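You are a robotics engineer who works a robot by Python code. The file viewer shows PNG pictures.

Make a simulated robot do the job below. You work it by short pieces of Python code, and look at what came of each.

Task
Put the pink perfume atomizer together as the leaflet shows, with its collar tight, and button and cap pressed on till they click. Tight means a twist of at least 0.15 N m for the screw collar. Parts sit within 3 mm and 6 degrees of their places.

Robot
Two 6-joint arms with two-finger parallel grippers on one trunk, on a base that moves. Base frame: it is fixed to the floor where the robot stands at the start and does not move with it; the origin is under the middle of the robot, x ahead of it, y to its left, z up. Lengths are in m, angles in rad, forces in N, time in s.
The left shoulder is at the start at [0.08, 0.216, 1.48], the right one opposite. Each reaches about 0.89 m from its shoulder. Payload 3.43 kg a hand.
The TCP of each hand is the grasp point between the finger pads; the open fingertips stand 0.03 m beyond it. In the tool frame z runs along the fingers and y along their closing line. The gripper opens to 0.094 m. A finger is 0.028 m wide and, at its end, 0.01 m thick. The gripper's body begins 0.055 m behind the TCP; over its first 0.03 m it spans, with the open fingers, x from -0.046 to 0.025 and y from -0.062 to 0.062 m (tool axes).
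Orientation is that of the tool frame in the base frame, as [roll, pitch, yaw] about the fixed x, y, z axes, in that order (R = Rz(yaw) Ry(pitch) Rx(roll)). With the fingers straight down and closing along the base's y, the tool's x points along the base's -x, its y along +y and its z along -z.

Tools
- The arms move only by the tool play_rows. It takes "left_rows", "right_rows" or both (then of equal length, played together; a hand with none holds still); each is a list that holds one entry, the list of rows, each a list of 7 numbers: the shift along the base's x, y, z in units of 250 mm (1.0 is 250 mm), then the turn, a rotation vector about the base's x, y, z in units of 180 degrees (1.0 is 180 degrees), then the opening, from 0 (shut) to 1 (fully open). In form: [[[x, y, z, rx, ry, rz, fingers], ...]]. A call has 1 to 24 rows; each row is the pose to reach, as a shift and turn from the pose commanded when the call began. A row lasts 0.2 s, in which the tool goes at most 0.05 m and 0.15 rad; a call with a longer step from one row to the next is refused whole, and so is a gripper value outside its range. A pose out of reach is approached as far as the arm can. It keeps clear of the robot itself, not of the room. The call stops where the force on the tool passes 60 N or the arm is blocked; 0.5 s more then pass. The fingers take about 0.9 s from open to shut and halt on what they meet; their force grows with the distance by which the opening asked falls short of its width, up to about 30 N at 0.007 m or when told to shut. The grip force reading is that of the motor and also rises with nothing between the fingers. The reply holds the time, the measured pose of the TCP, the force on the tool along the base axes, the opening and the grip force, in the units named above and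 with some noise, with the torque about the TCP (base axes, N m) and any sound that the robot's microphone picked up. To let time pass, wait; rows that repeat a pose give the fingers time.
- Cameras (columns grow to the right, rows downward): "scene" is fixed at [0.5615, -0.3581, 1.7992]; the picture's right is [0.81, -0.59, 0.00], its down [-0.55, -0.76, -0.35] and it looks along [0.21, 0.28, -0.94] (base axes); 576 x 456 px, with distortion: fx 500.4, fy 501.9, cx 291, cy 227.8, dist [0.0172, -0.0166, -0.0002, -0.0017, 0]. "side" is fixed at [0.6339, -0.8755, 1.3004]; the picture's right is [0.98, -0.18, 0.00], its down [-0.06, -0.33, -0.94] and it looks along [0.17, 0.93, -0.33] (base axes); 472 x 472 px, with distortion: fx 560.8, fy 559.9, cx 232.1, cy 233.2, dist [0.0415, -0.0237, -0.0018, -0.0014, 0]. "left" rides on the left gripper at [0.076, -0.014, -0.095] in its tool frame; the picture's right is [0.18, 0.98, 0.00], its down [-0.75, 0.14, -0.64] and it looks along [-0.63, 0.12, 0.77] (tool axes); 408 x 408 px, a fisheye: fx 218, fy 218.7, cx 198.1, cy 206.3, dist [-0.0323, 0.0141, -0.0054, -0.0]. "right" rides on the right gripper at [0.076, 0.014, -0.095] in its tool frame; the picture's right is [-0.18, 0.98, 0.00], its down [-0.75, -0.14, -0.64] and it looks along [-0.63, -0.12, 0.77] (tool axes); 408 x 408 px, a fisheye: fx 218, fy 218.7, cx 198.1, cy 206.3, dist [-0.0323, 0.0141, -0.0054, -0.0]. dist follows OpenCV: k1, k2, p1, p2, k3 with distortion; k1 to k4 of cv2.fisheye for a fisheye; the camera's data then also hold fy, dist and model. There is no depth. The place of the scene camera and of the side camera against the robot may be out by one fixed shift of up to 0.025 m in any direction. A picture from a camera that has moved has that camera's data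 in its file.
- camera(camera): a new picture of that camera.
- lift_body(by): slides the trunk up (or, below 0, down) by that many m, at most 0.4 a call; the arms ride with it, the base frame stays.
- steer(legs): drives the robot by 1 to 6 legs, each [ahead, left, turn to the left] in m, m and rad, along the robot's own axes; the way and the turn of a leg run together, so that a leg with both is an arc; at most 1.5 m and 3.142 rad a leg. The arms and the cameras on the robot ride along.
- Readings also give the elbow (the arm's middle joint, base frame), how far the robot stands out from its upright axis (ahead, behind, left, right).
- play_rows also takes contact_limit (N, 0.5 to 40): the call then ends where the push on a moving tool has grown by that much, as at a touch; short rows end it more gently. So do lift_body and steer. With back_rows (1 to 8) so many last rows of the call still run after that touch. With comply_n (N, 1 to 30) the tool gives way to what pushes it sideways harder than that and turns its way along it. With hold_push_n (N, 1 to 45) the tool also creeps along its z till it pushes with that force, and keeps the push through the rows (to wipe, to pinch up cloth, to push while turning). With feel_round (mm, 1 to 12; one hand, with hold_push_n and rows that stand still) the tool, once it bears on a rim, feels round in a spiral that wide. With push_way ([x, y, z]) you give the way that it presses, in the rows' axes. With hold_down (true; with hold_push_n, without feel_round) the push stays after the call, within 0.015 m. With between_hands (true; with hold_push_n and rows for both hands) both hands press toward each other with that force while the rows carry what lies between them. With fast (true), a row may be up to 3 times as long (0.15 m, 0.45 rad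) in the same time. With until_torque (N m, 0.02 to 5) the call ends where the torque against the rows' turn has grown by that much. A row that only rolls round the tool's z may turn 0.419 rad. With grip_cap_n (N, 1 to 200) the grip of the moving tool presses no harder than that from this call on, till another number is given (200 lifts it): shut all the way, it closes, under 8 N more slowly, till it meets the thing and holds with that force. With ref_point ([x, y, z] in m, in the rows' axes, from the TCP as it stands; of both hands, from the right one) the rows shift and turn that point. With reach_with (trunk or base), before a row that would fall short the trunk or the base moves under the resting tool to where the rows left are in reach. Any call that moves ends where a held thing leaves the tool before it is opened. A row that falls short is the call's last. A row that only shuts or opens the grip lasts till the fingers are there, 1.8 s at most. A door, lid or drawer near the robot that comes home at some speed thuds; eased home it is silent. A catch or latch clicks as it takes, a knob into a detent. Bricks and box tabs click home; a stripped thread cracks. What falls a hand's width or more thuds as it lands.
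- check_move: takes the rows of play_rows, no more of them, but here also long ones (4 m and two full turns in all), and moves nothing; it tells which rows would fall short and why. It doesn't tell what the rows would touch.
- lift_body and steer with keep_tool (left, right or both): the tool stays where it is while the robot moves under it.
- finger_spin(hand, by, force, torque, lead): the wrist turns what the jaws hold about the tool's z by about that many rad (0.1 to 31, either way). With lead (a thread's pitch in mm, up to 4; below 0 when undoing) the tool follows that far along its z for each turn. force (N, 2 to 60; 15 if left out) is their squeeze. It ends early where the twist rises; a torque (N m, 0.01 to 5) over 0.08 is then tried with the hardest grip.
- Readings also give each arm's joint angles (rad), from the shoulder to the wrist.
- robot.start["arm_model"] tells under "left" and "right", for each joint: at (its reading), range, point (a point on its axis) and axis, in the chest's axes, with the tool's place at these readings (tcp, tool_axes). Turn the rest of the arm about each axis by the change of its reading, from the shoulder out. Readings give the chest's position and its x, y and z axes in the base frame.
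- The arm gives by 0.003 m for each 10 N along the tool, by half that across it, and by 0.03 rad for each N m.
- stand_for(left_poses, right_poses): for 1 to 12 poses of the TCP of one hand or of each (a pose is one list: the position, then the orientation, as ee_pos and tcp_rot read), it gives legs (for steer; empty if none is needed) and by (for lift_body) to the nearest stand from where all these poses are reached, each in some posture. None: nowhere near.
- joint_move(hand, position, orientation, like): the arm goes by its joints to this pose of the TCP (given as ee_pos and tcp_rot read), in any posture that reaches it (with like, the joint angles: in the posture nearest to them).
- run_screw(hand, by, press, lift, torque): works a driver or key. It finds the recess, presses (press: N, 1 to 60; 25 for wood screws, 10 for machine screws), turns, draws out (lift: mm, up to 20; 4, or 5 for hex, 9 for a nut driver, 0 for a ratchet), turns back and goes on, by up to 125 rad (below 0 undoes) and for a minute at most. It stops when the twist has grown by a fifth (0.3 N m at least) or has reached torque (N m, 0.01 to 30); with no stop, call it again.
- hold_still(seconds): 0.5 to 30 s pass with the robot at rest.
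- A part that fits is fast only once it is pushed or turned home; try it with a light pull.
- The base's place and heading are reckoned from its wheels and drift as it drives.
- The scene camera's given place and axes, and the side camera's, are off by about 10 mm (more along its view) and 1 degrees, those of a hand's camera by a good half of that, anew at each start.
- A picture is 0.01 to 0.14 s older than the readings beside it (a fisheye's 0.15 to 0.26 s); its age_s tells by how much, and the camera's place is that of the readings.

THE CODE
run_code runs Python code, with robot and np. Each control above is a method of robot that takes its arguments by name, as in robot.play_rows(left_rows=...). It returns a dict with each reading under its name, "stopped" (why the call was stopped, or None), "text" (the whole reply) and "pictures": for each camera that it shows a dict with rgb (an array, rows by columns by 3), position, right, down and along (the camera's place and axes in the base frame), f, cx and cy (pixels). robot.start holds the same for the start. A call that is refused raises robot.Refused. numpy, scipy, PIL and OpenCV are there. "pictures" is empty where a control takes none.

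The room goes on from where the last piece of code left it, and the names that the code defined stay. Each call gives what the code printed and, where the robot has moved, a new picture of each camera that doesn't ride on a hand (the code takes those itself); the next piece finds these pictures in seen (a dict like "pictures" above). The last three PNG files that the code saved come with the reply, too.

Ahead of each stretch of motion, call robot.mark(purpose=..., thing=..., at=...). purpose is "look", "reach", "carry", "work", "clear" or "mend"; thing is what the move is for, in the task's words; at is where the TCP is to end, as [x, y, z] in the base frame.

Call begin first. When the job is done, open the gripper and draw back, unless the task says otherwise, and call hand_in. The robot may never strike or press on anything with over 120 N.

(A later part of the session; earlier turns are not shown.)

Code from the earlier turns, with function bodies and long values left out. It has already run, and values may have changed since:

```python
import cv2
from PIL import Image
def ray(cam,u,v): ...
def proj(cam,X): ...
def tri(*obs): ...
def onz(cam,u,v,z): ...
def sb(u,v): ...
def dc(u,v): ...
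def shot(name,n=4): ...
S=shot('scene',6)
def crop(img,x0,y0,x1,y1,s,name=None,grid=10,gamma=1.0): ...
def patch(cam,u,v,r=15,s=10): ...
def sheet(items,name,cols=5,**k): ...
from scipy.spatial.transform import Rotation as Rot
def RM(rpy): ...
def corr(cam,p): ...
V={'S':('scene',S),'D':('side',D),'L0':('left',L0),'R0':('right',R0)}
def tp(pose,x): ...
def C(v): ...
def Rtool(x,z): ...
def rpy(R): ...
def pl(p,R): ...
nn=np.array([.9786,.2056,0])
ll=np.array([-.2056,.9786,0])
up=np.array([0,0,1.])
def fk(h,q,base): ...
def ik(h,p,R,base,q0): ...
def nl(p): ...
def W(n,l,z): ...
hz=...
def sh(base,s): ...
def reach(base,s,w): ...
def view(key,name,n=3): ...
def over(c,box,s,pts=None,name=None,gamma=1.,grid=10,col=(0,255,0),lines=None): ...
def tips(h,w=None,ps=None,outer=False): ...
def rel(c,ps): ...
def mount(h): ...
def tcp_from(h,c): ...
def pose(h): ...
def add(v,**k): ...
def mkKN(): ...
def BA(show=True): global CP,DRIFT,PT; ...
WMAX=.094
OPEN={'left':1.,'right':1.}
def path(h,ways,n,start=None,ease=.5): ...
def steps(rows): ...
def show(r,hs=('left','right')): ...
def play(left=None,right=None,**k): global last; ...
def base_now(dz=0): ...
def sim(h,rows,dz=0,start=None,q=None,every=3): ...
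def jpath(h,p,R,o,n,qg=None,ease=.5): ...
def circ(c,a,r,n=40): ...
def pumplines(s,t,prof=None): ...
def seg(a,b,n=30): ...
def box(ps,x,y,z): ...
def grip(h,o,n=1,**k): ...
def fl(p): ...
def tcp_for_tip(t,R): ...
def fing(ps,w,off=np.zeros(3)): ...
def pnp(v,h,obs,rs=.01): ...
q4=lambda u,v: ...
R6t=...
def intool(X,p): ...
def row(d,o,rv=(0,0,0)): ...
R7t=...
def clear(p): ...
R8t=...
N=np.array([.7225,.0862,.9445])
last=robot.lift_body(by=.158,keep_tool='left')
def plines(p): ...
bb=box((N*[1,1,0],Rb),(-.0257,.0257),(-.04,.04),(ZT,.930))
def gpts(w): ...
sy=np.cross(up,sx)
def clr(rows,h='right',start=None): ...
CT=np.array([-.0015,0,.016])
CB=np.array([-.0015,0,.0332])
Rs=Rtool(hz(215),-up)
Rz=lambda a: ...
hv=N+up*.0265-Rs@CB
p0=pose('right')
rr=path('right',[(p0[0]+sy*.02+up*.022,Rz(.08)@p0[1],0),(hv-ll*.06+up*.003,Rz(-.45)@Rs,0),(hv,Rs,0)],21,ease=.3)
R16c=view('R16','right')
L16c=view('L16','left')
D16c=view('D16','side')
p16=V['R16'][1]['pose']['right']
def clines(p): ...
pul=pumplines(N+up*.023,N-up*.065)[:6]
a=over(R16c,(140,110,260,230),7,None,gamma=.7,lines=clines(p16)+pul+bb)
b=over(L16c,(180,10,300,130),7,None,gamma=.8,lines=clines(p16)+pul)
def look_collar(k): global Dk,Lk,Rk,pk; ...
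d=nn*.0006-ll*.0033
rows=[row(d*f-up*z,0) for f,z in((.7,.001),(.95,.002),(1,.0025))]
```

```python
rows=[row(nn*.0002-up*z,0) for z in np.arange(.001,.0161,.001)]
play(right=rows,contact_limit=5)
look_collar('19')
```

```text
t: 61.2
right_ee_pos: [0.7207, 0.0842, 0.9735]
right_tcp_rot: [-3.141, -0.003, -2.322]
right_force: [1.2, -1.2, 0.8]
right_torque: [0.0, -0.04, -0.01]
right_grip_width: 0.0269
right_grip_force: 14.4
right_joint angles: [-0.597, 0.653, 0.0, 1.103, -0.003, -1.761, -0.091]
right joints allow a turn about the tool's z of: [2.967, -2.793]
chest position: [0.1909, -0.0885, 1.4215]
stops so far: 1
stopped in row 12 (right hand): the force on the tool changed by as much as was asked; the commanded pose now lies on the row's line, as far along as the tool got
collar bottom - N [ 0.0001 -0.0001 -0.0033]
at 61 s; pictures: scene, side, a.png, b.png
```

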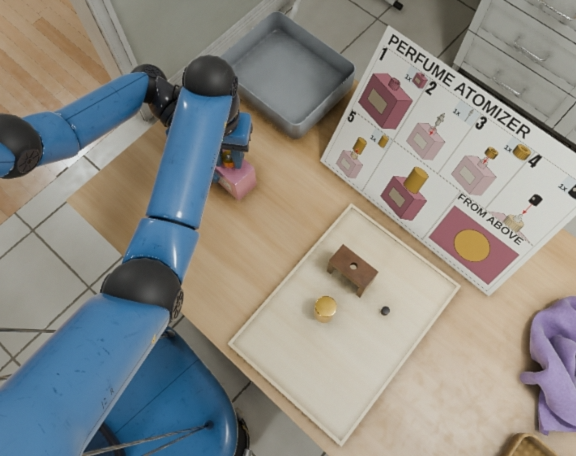

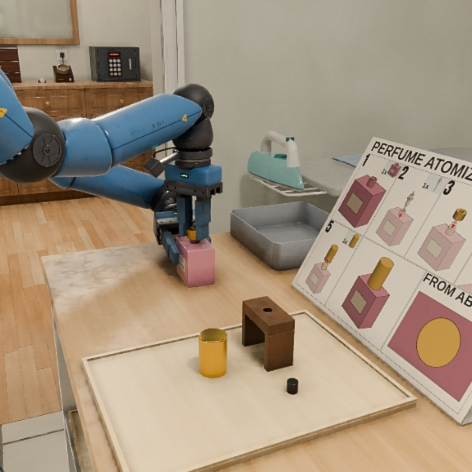

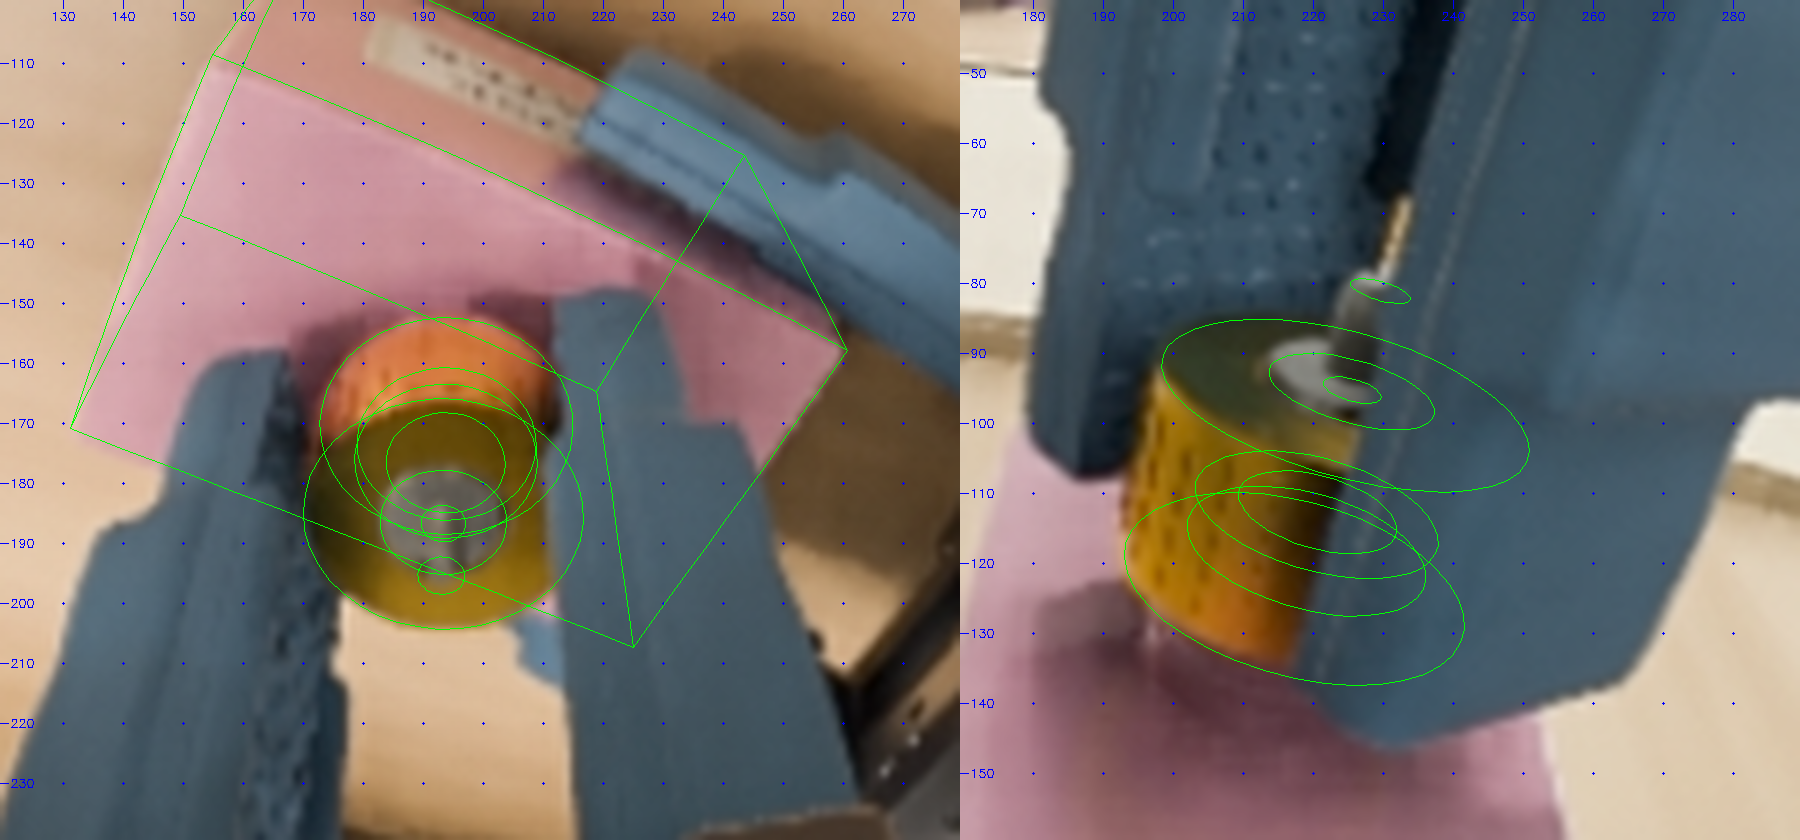

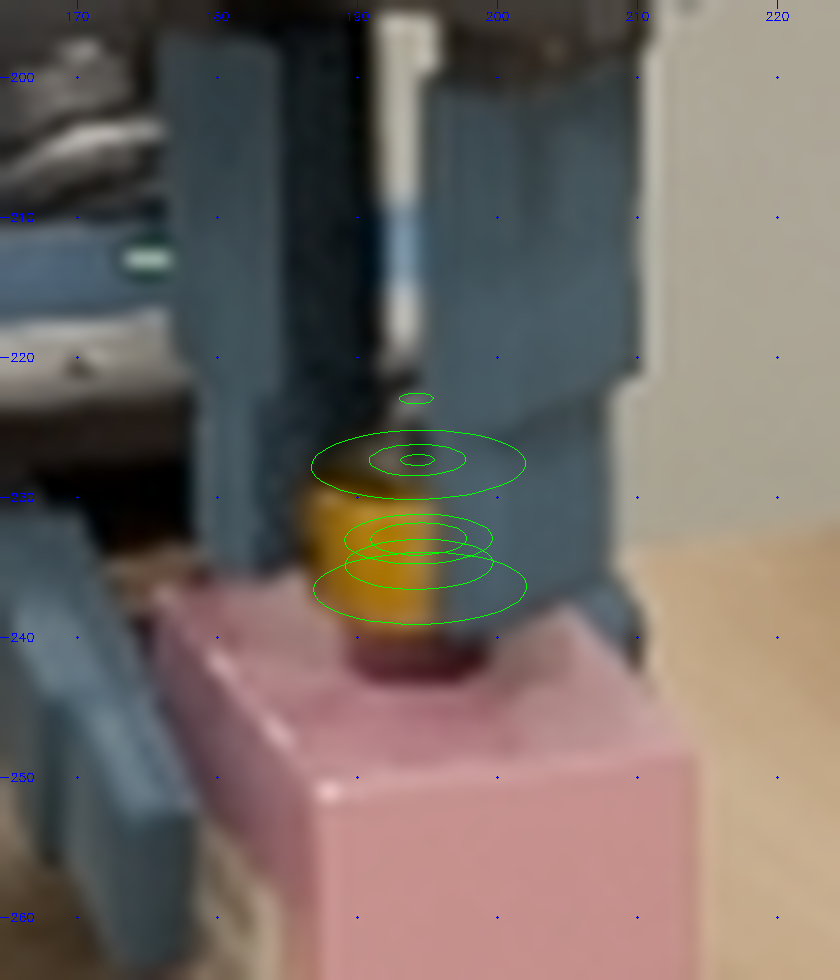

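```python
p0=pose('right');ref=fl(p0[1]@np.array([-.0015,0,0]))
angs=np.cumsum([.1,.2,.3,.3,.3,.3,.3,.3,.3,.2,.1])
rows=[row([0,0,0],0,(0,0,-a)) for a in angs]
ck=robot.check_move(right_rows=[rows])['text'];print(ck)
if 'short' not in ck:
    robot.mark(purpose='work',thing='collar',at=fl(p0[0]-up*.004))
    try: play(right=rows,ref_point=ref,hold_push_n=4,until_torque=.15)
    except robot.Refused as e: print('refused',e)
    print(last['left_force'],last['left_torque'])
    look_collar('20')
```

```text
every row is in reach
t: 63.8
right_ee_pos: [0.7235, 0.0873, 0.9734]
right_tcp_rot: [-3.141, -0.003, 1.258]
right_force: [1.4, 0.1, 2.8]
right_torque: [-0.04, 0.02, 0.01]
right_grip_width: 0.0269
right_grip_force: 14.0
right_joint angles: [-0.597, 0.66, 0.0, 1.091, 0.0, -1.747, 2.611]
right joints allow a turn about the tool's z of: [0.349, -5.585]
chest position: [0.1907, -0.088, 1.4215]
stops so far: 1
[0.3, 1.0, 2.1] [0.0, -0.01, -0.1]
collar bottom - N [-0.0001  0.0007 -0.0046]
at 64 s; pictures: scene, side, a.png, b.png
```

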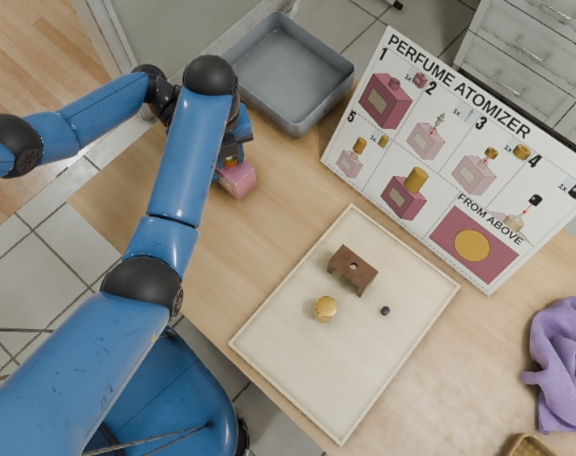

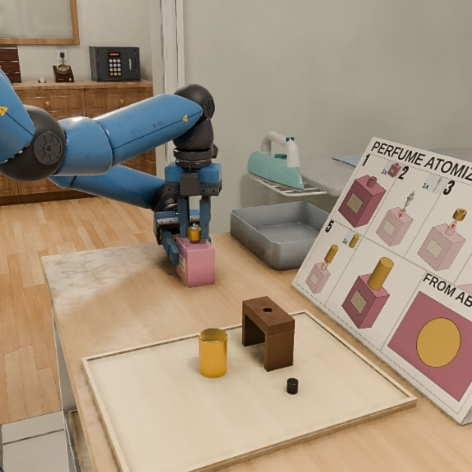

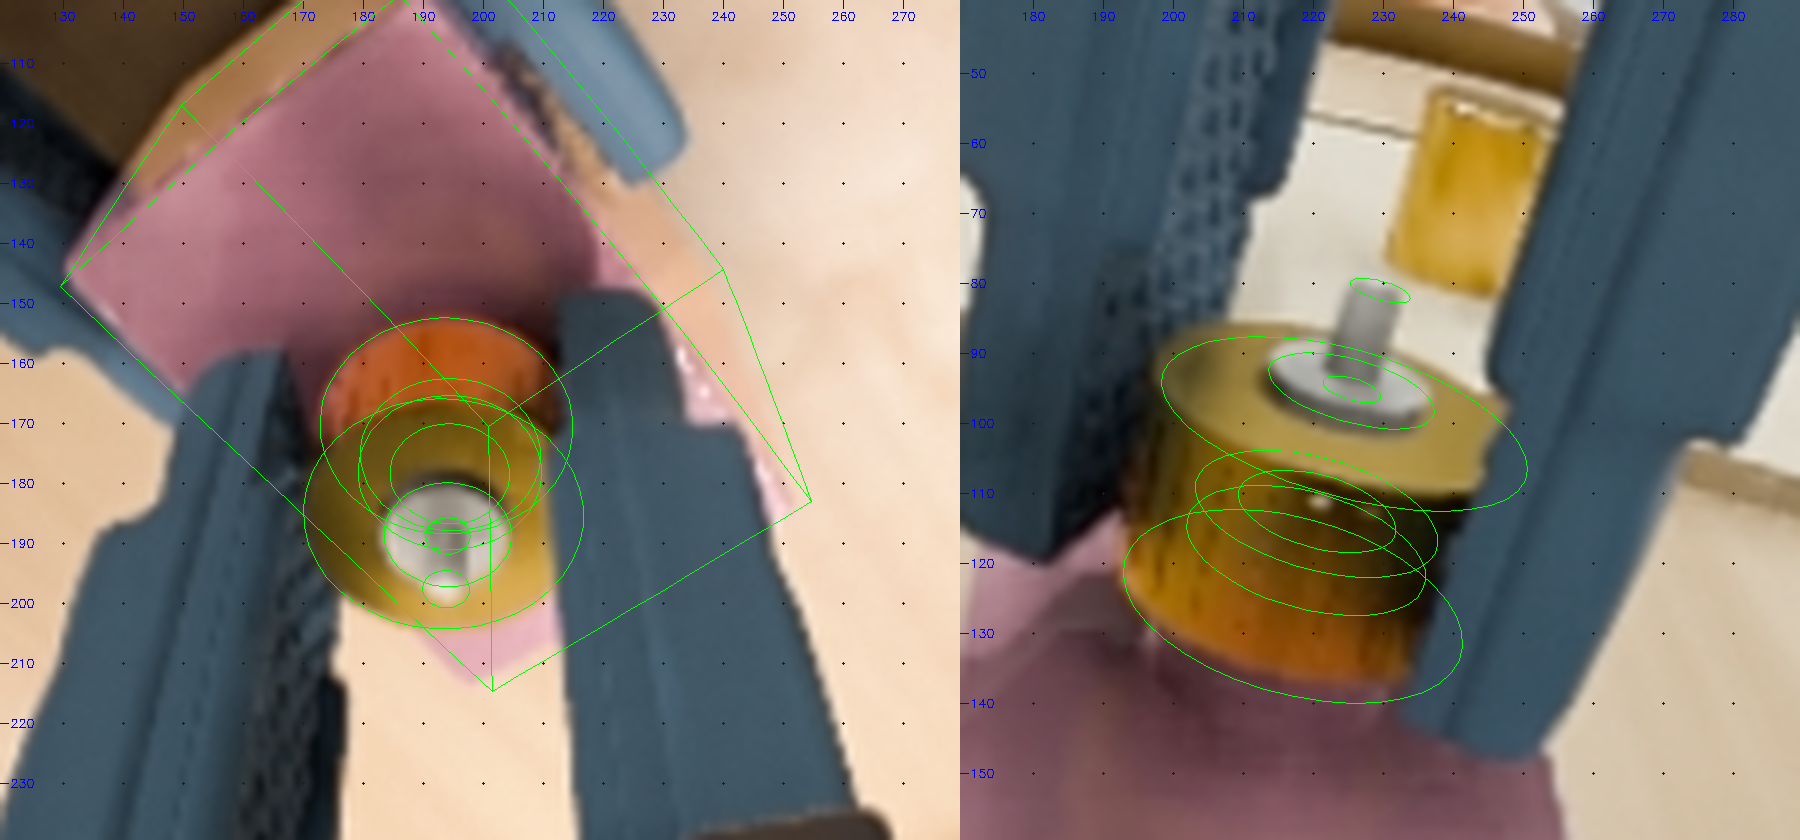

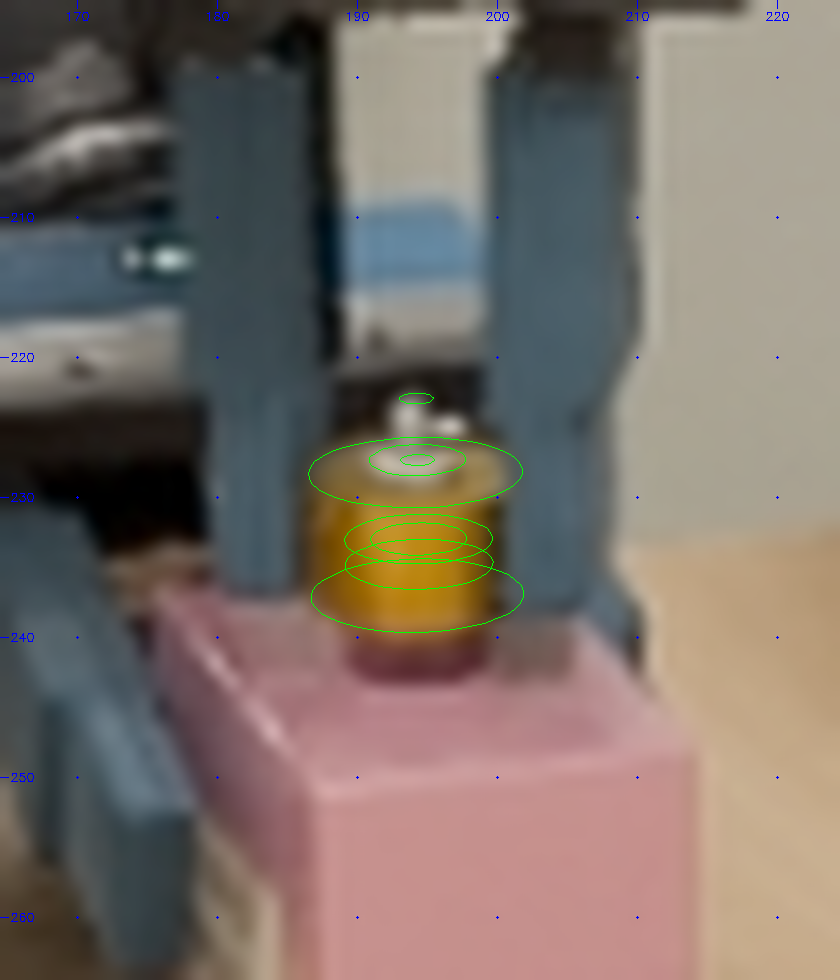

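```python
p0=pose('right');d=p0[1]@np.array([-.0015,0,0])+up*.0012
o=.037/WMAX
angs=np.cumsum([.15,.3,.4,.4,.4,.4,.4,.4,.3,.15])
rows=[row([0,0,0],o),row(d,o,(0,0,.1))]+[row(d,o,(0,0,.1+a)) for a in angs]
robot.mark(purpose='work',thing='collar',at=fl(p0[0]+d-up*.004))
play(right=rows)
print(nl(pose('right')[0]-N))
last=robot.finger_spin(hand='right',by=14,force=15,torque=.22,lead=2.);show(last)
OPEN['right']=last['right_grip_width']/WMAX
look_collar('21')
```

```text
t: 67.1
right_ee_pos: [0.722, 0.0857, 0.9723]
right_tcp_rot: [-3.139, -0.001, -1.624]
right_force: [-1.1, 0.3, 0.4]
right_torque: [0.01, -0.01, 0.01]
right_grip_width: 0.0368
right_grip_force: 0.0
right_joint angles: [-0.597, 0.653, 0.0, 1.101, -0.003, -1.754, -0.791]
right joints allow a turn about the tool's z of: [3.665, -2.094]
chest position: [0.1908, -0.088, 1.4215]
stops so far: 1
[ 0.0006 -0.0007  0.0287]
t: 99.4
left_ee_pos: [0.7155, 0.1201, 0.9076]
left_tcp_rot: [3.131, -1.328, -1.382]
left_force: [-0.2, 1.3, 0.8]
left_mean force: [0.84, 0.51, 1.3]
left_torque: [-0.14, 0.02, -0.02]
left_grip_width: 0.0564
left_grip_force: 18.1
left_joint angles: [0.258, 0.475, 0.0, 0.693, 1.264, -1.663, 1.129]
right_ee_pos: [0.7235, 0.0863, 0.9674]
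right_tcp_rot: [-3.14, -0.015, -3.067]
right_force: [0.3, 1.3, -0.2]
right_mean force: [-0.72, -0.42, 0.6]
right_torque: [-0.02, 0.01, 0.0]
right_grip_width: 0.0424
right_grip_force: 0.1
right_joint angles: [-0.592, 0.667, 0.0, 1.061, 0.007, -1.74, 0.651]
chest position: [0.1909, -0.0879, 1.4215]
stops so far: 1
fingers rolled: 13.998
strokes: 6
collar bottom - N [ 0.0018 -0.0014 -0.0102]
at 99 s; pictures: scene, side, a.png, b.png
```

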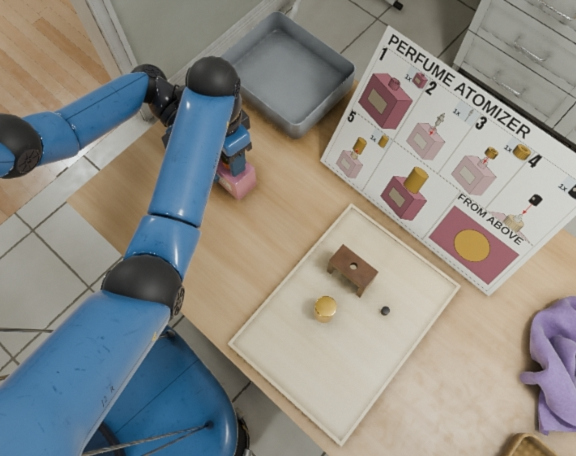

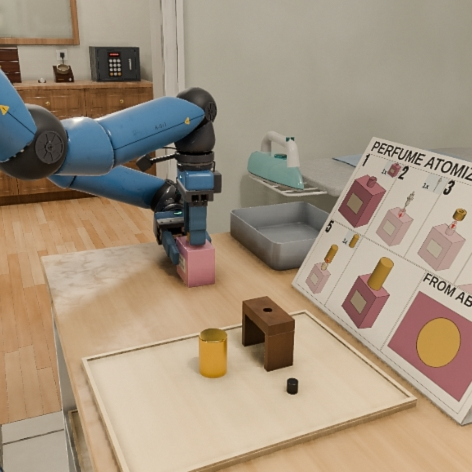

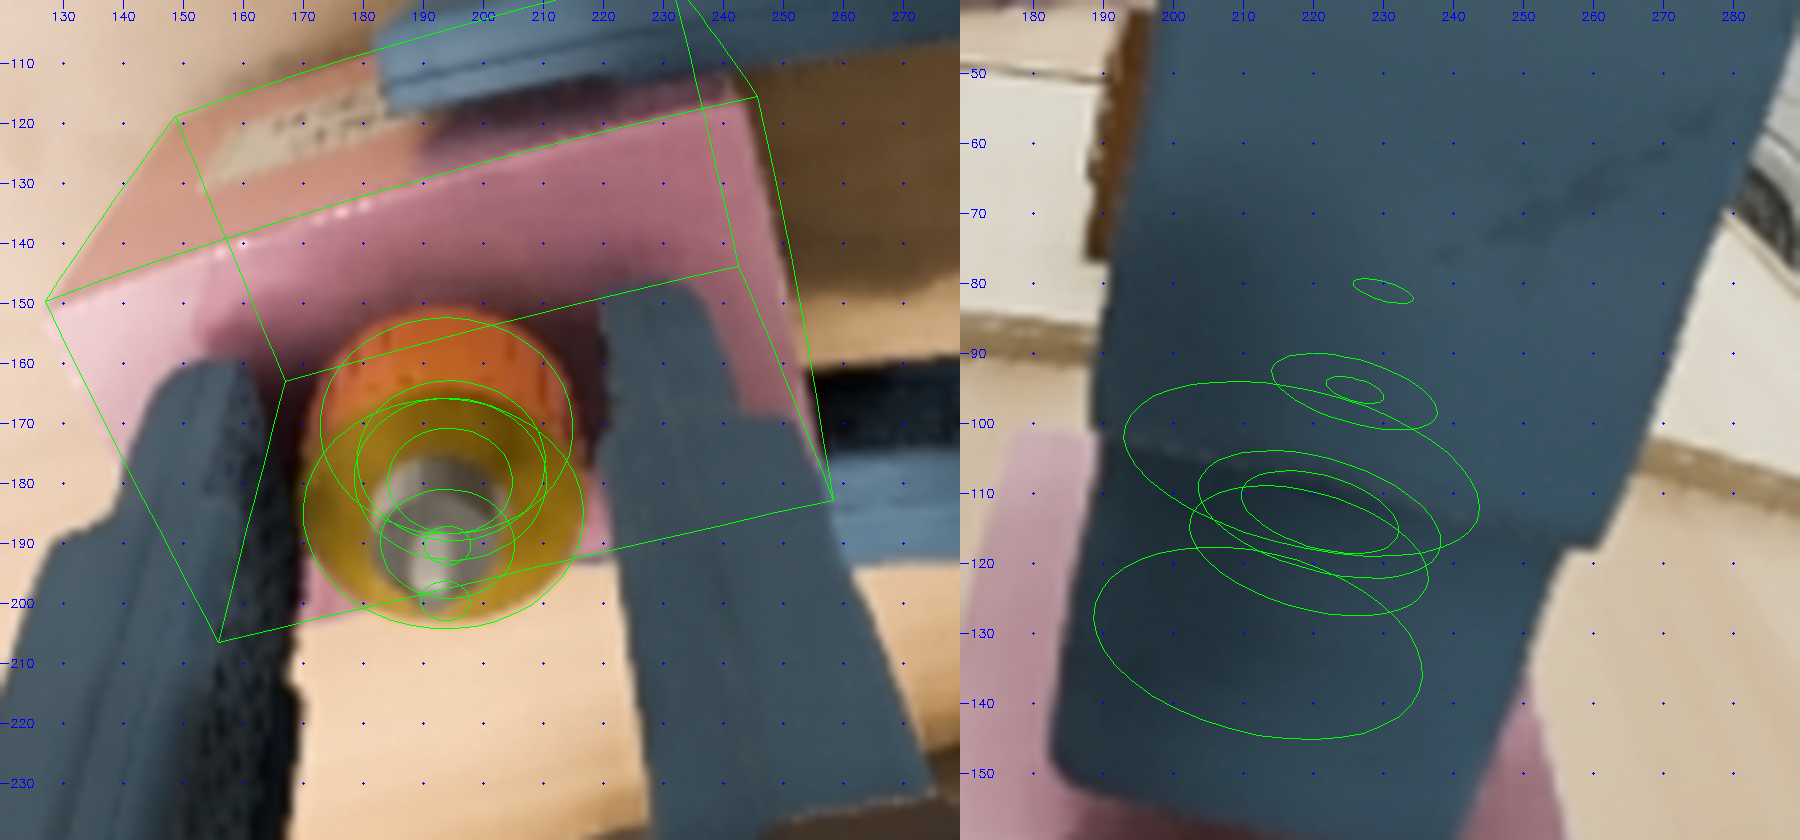

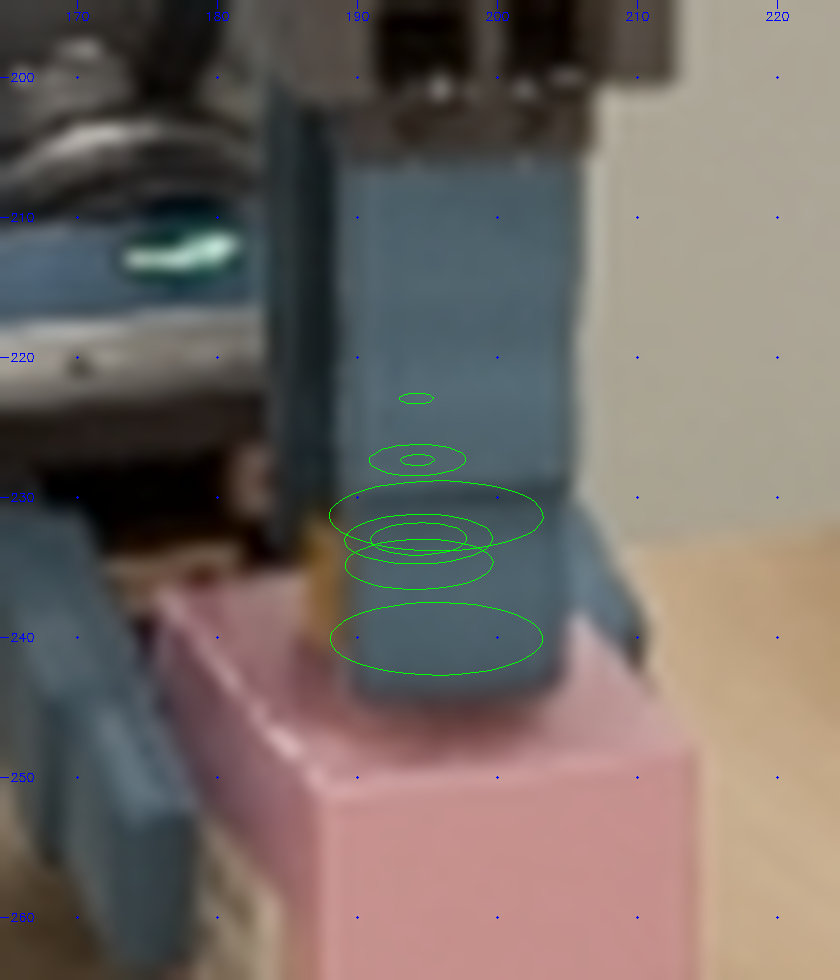

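```python
print(last['text'][-300:])
robot.mark(purpose='work',thing='collar',at=fl(pose('right')[0]-up*.001))
last=robot.finger_spin(hand='right',by=7,force=15,torque=.22,lead=2.);show(last)
OPEN['right']=last['right_grip_width']/WMAX
look_collar('22')
```

```text
left (down, up): [-0.753, 0.087]
robot x, y, heading: [0.1878, -0.0864, 0.139]
stands out: [0.609, 0.382, 0.387, 0.376]
chest position: [0.1909, -0.0879, 1.4215]
chest axes: [[0.9914, 0.131, -0.0003], [-0.131, 0.9914, -0.0001], [0.0003, 0.0002, 1.0]]
stops so far: 1
fingers rolled: 13.998
strokes: 6
t: 115.3
left_ee_pos: [0.7152, 0.1198, 0.9076]
left_tcp_rot: [3.133, -1.328, -1.383]
left_force: [0.4, -0.3, 1.7]
left_mean force: [0.0, -0.2, 1.01]
left_torque: [0.16, 0.02, -0.05]
left_grip_width: 0.0564
left_grip_force: 18.5
left_joint angles: [0.258, 0.475, 0.0, 0.691, 1.264, -1.663, 1.127]
right_ee_pos: [0.7226, 0.0852, 0.9657]
right_tcp_rot: [3.136, -0.015, -2.45]
right_force: [-1.0, 0.4, -0.2]
right_mean force: [-0.19, 0.14, 0.67]
right_torque: [-0.03, -0.01, -0.02]
right_grip_width: 0.0429
right_grip_force: 0.0
right_joint angles: [-0.593, 0.668, 0.0, 1.054, 0.005, -1.737, 0.035]
chest position: [0.1907, -0.0881, 1.4215]
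stops so far: 1
fingers rolled: 2.443
strokes: 4
stopped: the twist at the wrist rose to the torque asked for
collar bottom - N [ 0.0025  0.0004 -0.0111]
at 115 s; pictures: scene, side, a.png, b.png
```

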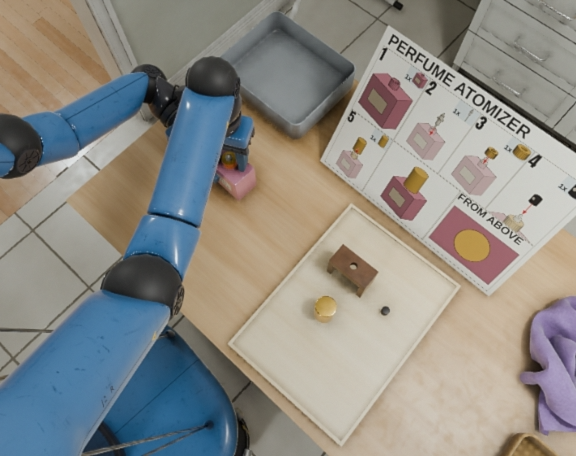

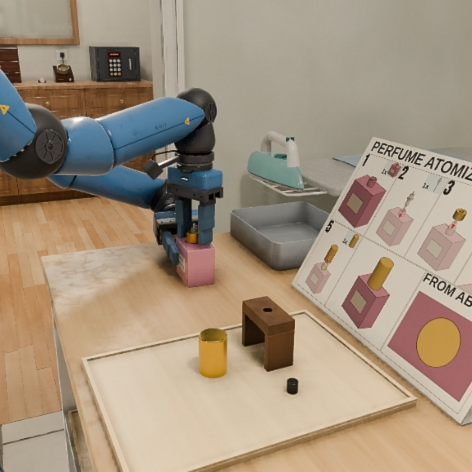

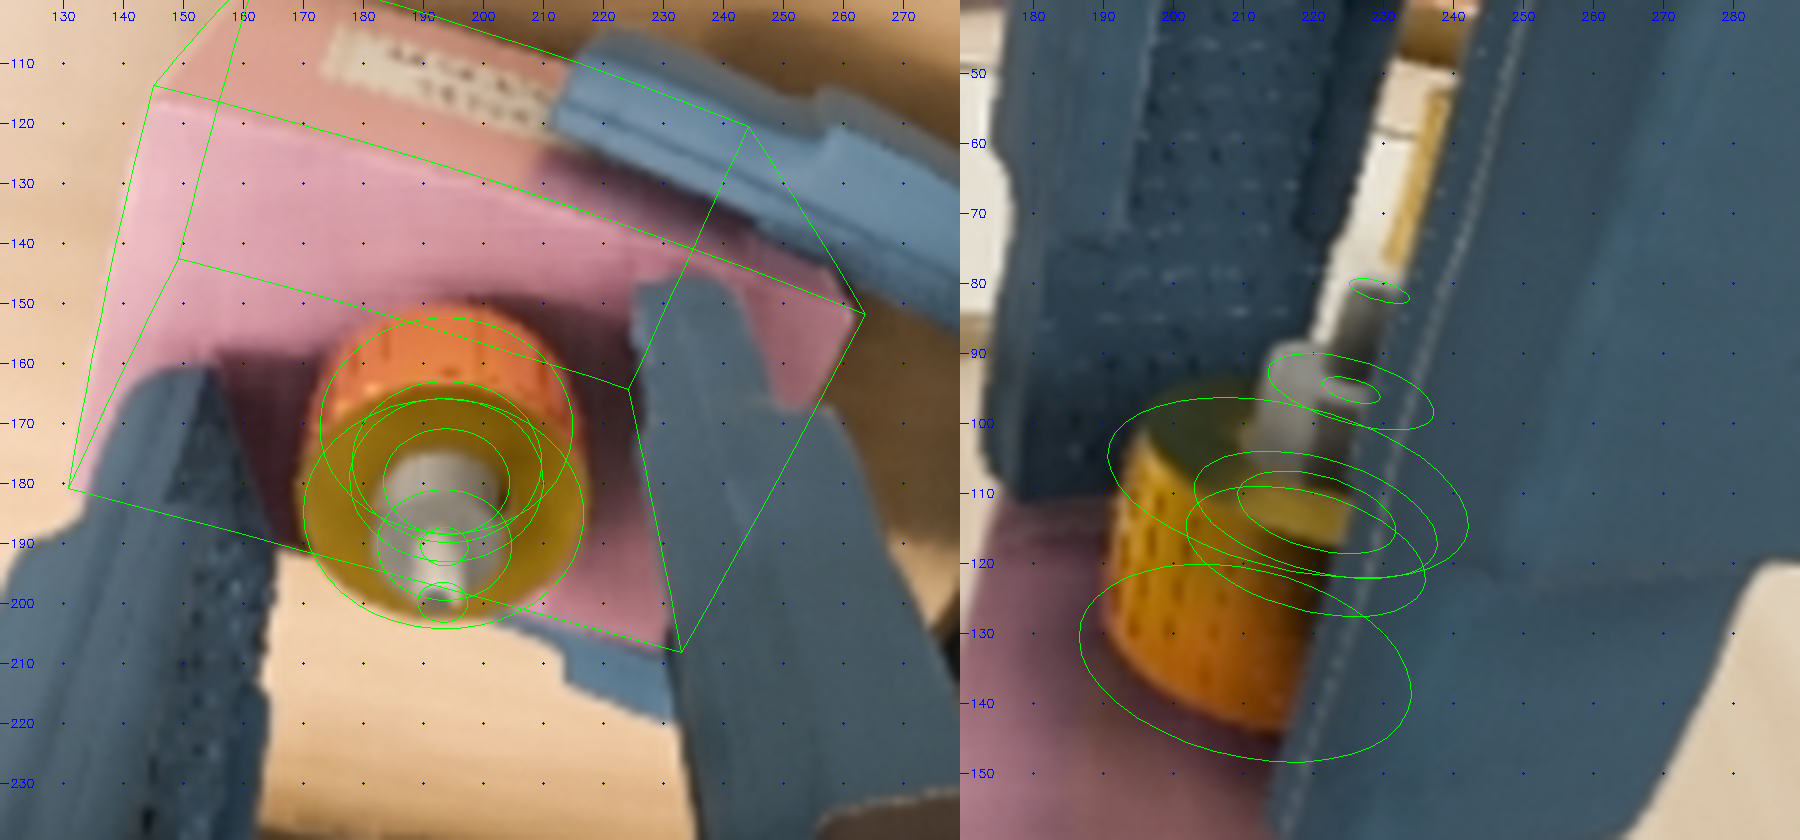

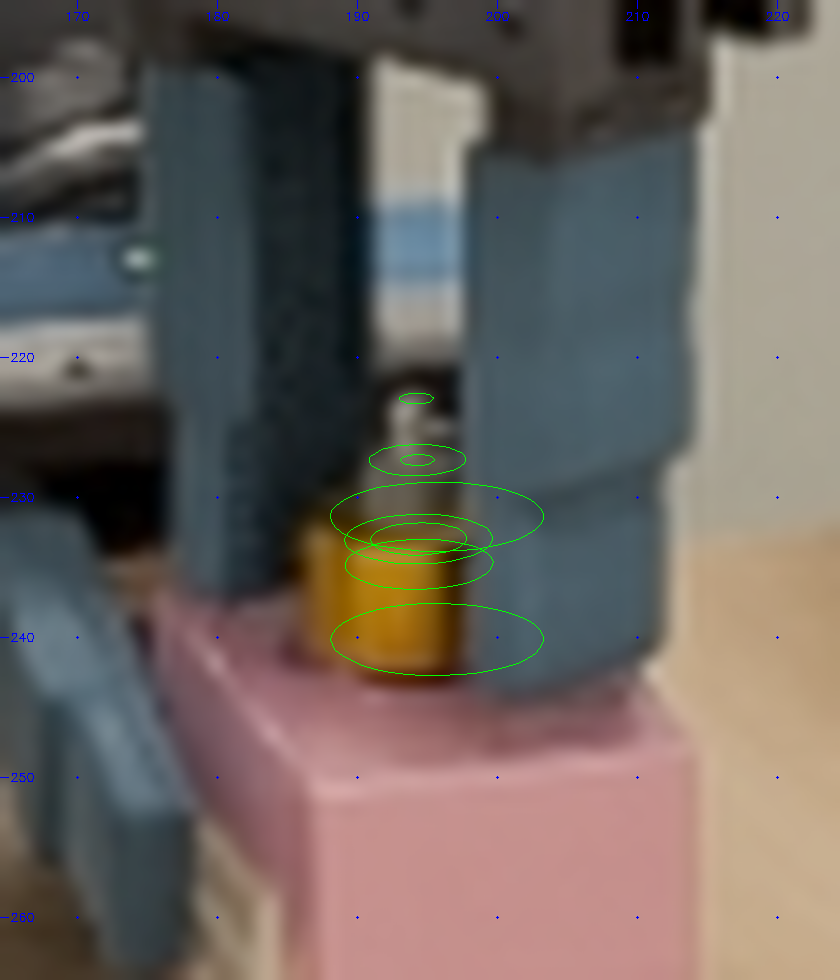

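```python
bt=PT['but'].copy()
ims=[]
for c in(C('L0'),C('R1'),C('R3'),R6t,R7t,R8t):
    u,v=proj(c,bt-up*.007)[0]
    ims.append(patch(c,max(u,15),v,15,10))
im=np.hstack(ims)
# rectified leaflet
ex_=PT['l_br']-PT['l_bl'];Lw=np.linalg.norm(ex_);ex_/=Lw;ey_=PT['l_tl']-PT['l_bl'];Lh=np.linalg.norm(ey_);ey_/=Lh
gx,gy=np.meshgrid(np.linspace(0,Lw,1260),np.linspace(Lh,0,900))
X=PT['l_bl']+gx.reshape(-1,1)*ex_+gy.reshape(-1,1)*ey_
uv=proj(C('S'),X).astype(np.float32).reshape(900,1260,2)
Image.fromarray(cv2.remap(S['rgb'],uv[...,0],uv[...,1],cv2.INTER_LANCZOS4)).save('b.png')
Image.fromarray(im).save('a.png')
```

```text
at 115 s; pictures: b.png, a.png
```

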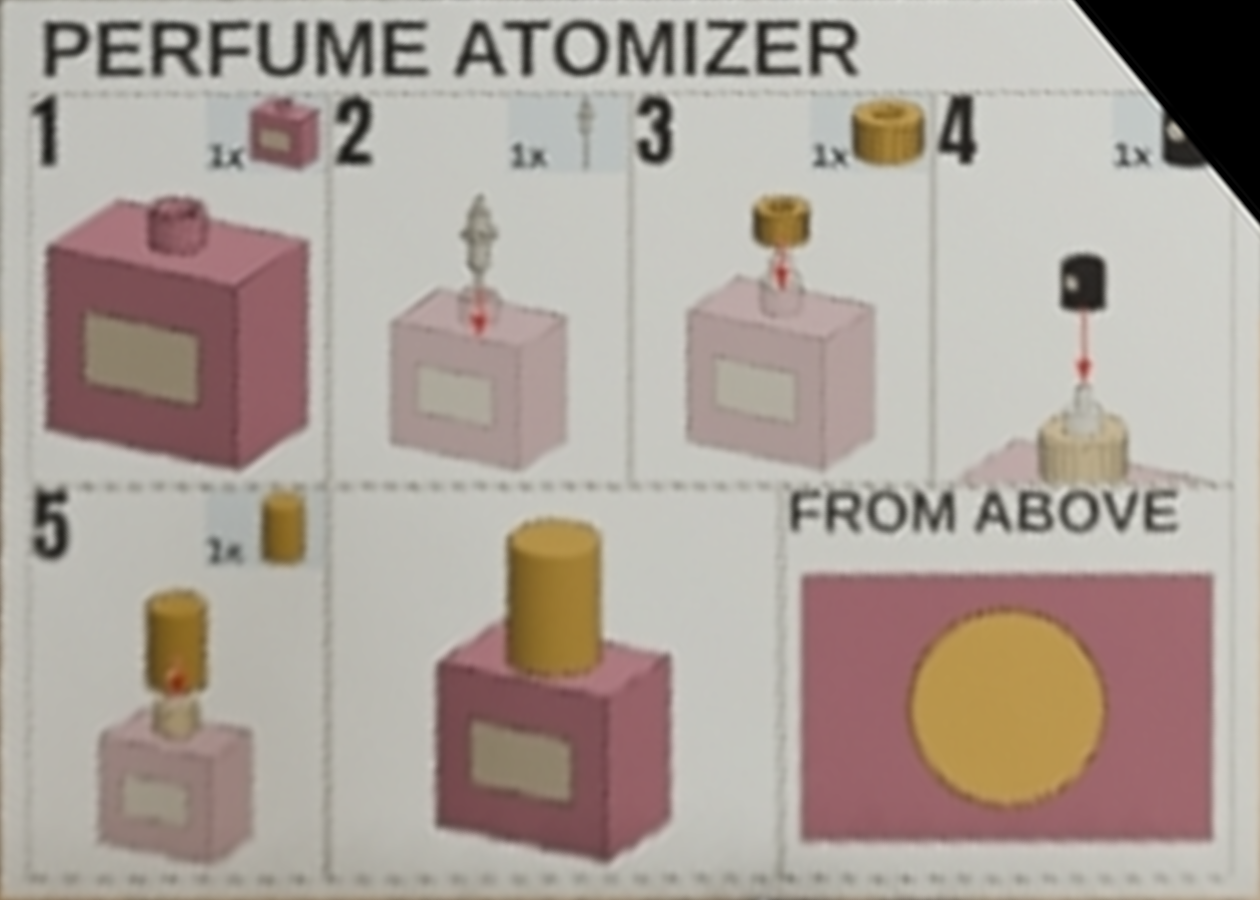

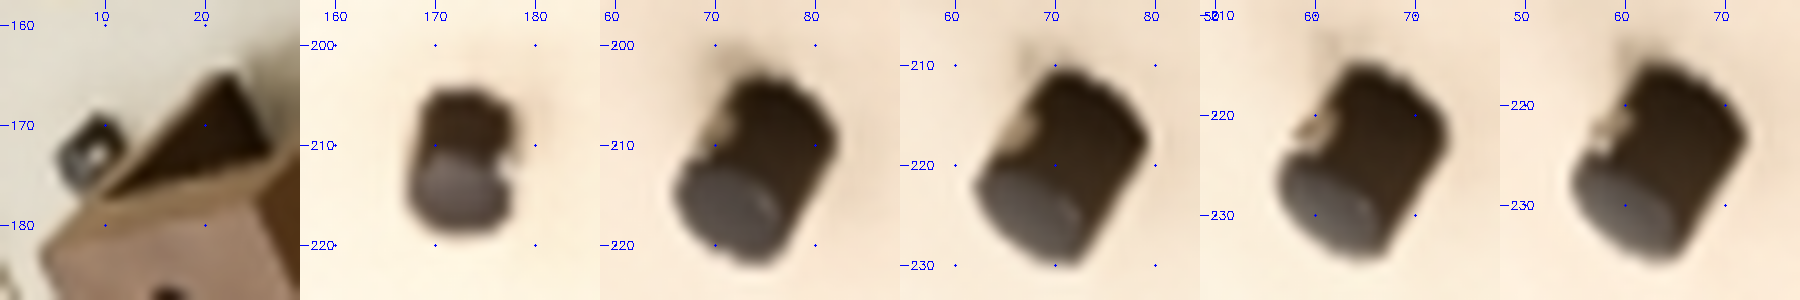

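```python
def bz(a): return np.array([np.cos(np.radians(a)),np.sin(np.radians(a)),0])
Rb_=Rtool(bz(198),-up)
p0=pose('right');o=.034/WMAX
hv=bt*[1,1,0]+up*.922
rr=path('right',[(p0[0]+up*.037,None,None),(p0[0]+up*.046-ll*.04,None,None),(bt*[1,1,0]+ll*.07+up*.992,Rb_,o),(bt*[1,1,0]+ll*.003+up*.968,Rb_,o),(hv,Rb_,o)],19,ease=.85)
print(steps(rr));clr(rr);sim('right',rr,every=3)
if steps(rr)[0]<.05:
    robot.mark(purpose='reach',thing='button',at=fl(bt*[1,1,0]+up*.903))
    play(right=rr)
R23c=view('R23','right');D23c=view('D23','side');L23c=view('L23','left');p23=V['R23'][1]['pose']['right'];print(p23[0]-hv)
bl2=[circ(bt,up,.0065),circ(bt-up*.0146,up,.0065)]
a=over(R23c,(150,130,240,220),10,np.vstack([tips('right'),bt+bz(118)*.0068-up*.005]),lines=bl2)
b=over(D23c,(260,345,320,405),15,tips('right'),lines=bl2)
Image.fromarray(np.hstack([a,b])).save('a.png')
over(L23c,(170,60,270,160),10,name='b.png')
```

```text
(np.float64(0.04731698968175474), np.float64(0.08989380595581162))
stand [226, 227, 230, 232, 214, 182, 147, 107, 66, 36, 30, 25, 18, 14, 20, 15, 16, 16, 16]
cap [272, 273, 276, 278, 260, 229, 195, 157, 117, 83, 65, 57, 55, 56, 56, 54, 51, 51, 51]
bottle [12, 20, 32, 43, 50, 52, 54, 78, 117, 161, 205, 245, 283, 311, 315, 312, 310, 309, 308]
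pump [11, 12, 13, 15, 12, 20, 53, 95, 139, 186, 232, 270, 307, 335, 341, 340, 340, 340, 340]
table [73, 82, 94, 105, 112, 114, 113, 111, 109, 105, 100, 95, 88, 77, 64, 49, 37, 29, 23]
0 [-0.59  0.67  0.    1.07  0.01 -1.76  0.03] 0.0 tcp [ 0.726 -0.064  0.972] wrist [ 0.73  -0.064  1.177] elbow [ 0.452 -0.221  1.16 ]
3 [-0.59  0.68  0.    1.15  0.01 -1.85  0.03] 0.0 tcp [ 0.726 -0.064  1.004] wrist [ 0.73  -0.064  1.209] elbow [ 0.455 -0.22   1.163]
6 [-0.44  0.56  0.    1.39  0.   -1.96 -0.08] 0.0 tcp [ 0.726 -0.156  1.012] wrist [ 0.729 -0.155  1.217] elbow [ 0.441 -0.266  1.134]
9 [-0.19  0.45  0.    1.55  0.   -2.   -0.1 ] 0.0 tcp [ 0.722 -0.291  1.004] wrist [ 0.723 -0.291  1.209] elbow [ 0.421 -0.325  1.111]
12 [ 0.07  0.43  0.    1.52  0.   -1.95 -0.25] 0.0 tcp [ 0.72  -0.418  0.987] wrist [ 0.72  -0.418  1.192] elbow [ 0.415 -0.373  1.108]
15 [ 0.15  0.43  0.    1.4   0.   -1.83 -0.33] 0.0 tcp [ 0.72  -0.459  0.948] wrist [ 0.72  -0.459  1.153] elbow [ 0.412 -0.388  1.108]
18 [ 0.15  0.42  0.    1.33  0.   -1.75 -0.34] 0.0 tcp [ 0.72  -0.46   0.922] wrist [ 0.72  -0.46   1.127] elbow [ 0.41  -0.388  1.107]
t: 119.6
right_ee_pos: [0.7979, -0.3037, 0.921]
right_tcp_rot: [-3.141, 0.003, -2.829]
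right_force: [-0.3, 0.5, 0.6]
right_torque: [0.01, 0.01, 0.05]
right_grip_width: 0.0338
right_grip_force: 0.0
right_joint angles: [0.154, 0.421, 0.0, 1.332, 0.002, -1.749, -0.335]
right joints allow a turn about the tool's z of: [3.316, -2.618]
chest position: [0.1908, -0.0882, 1.4215]
stops so far: 1
[-0.0019 -0.0016 -0.0008]
at 120 s; pictures: scene, side, a.png, b.png
```

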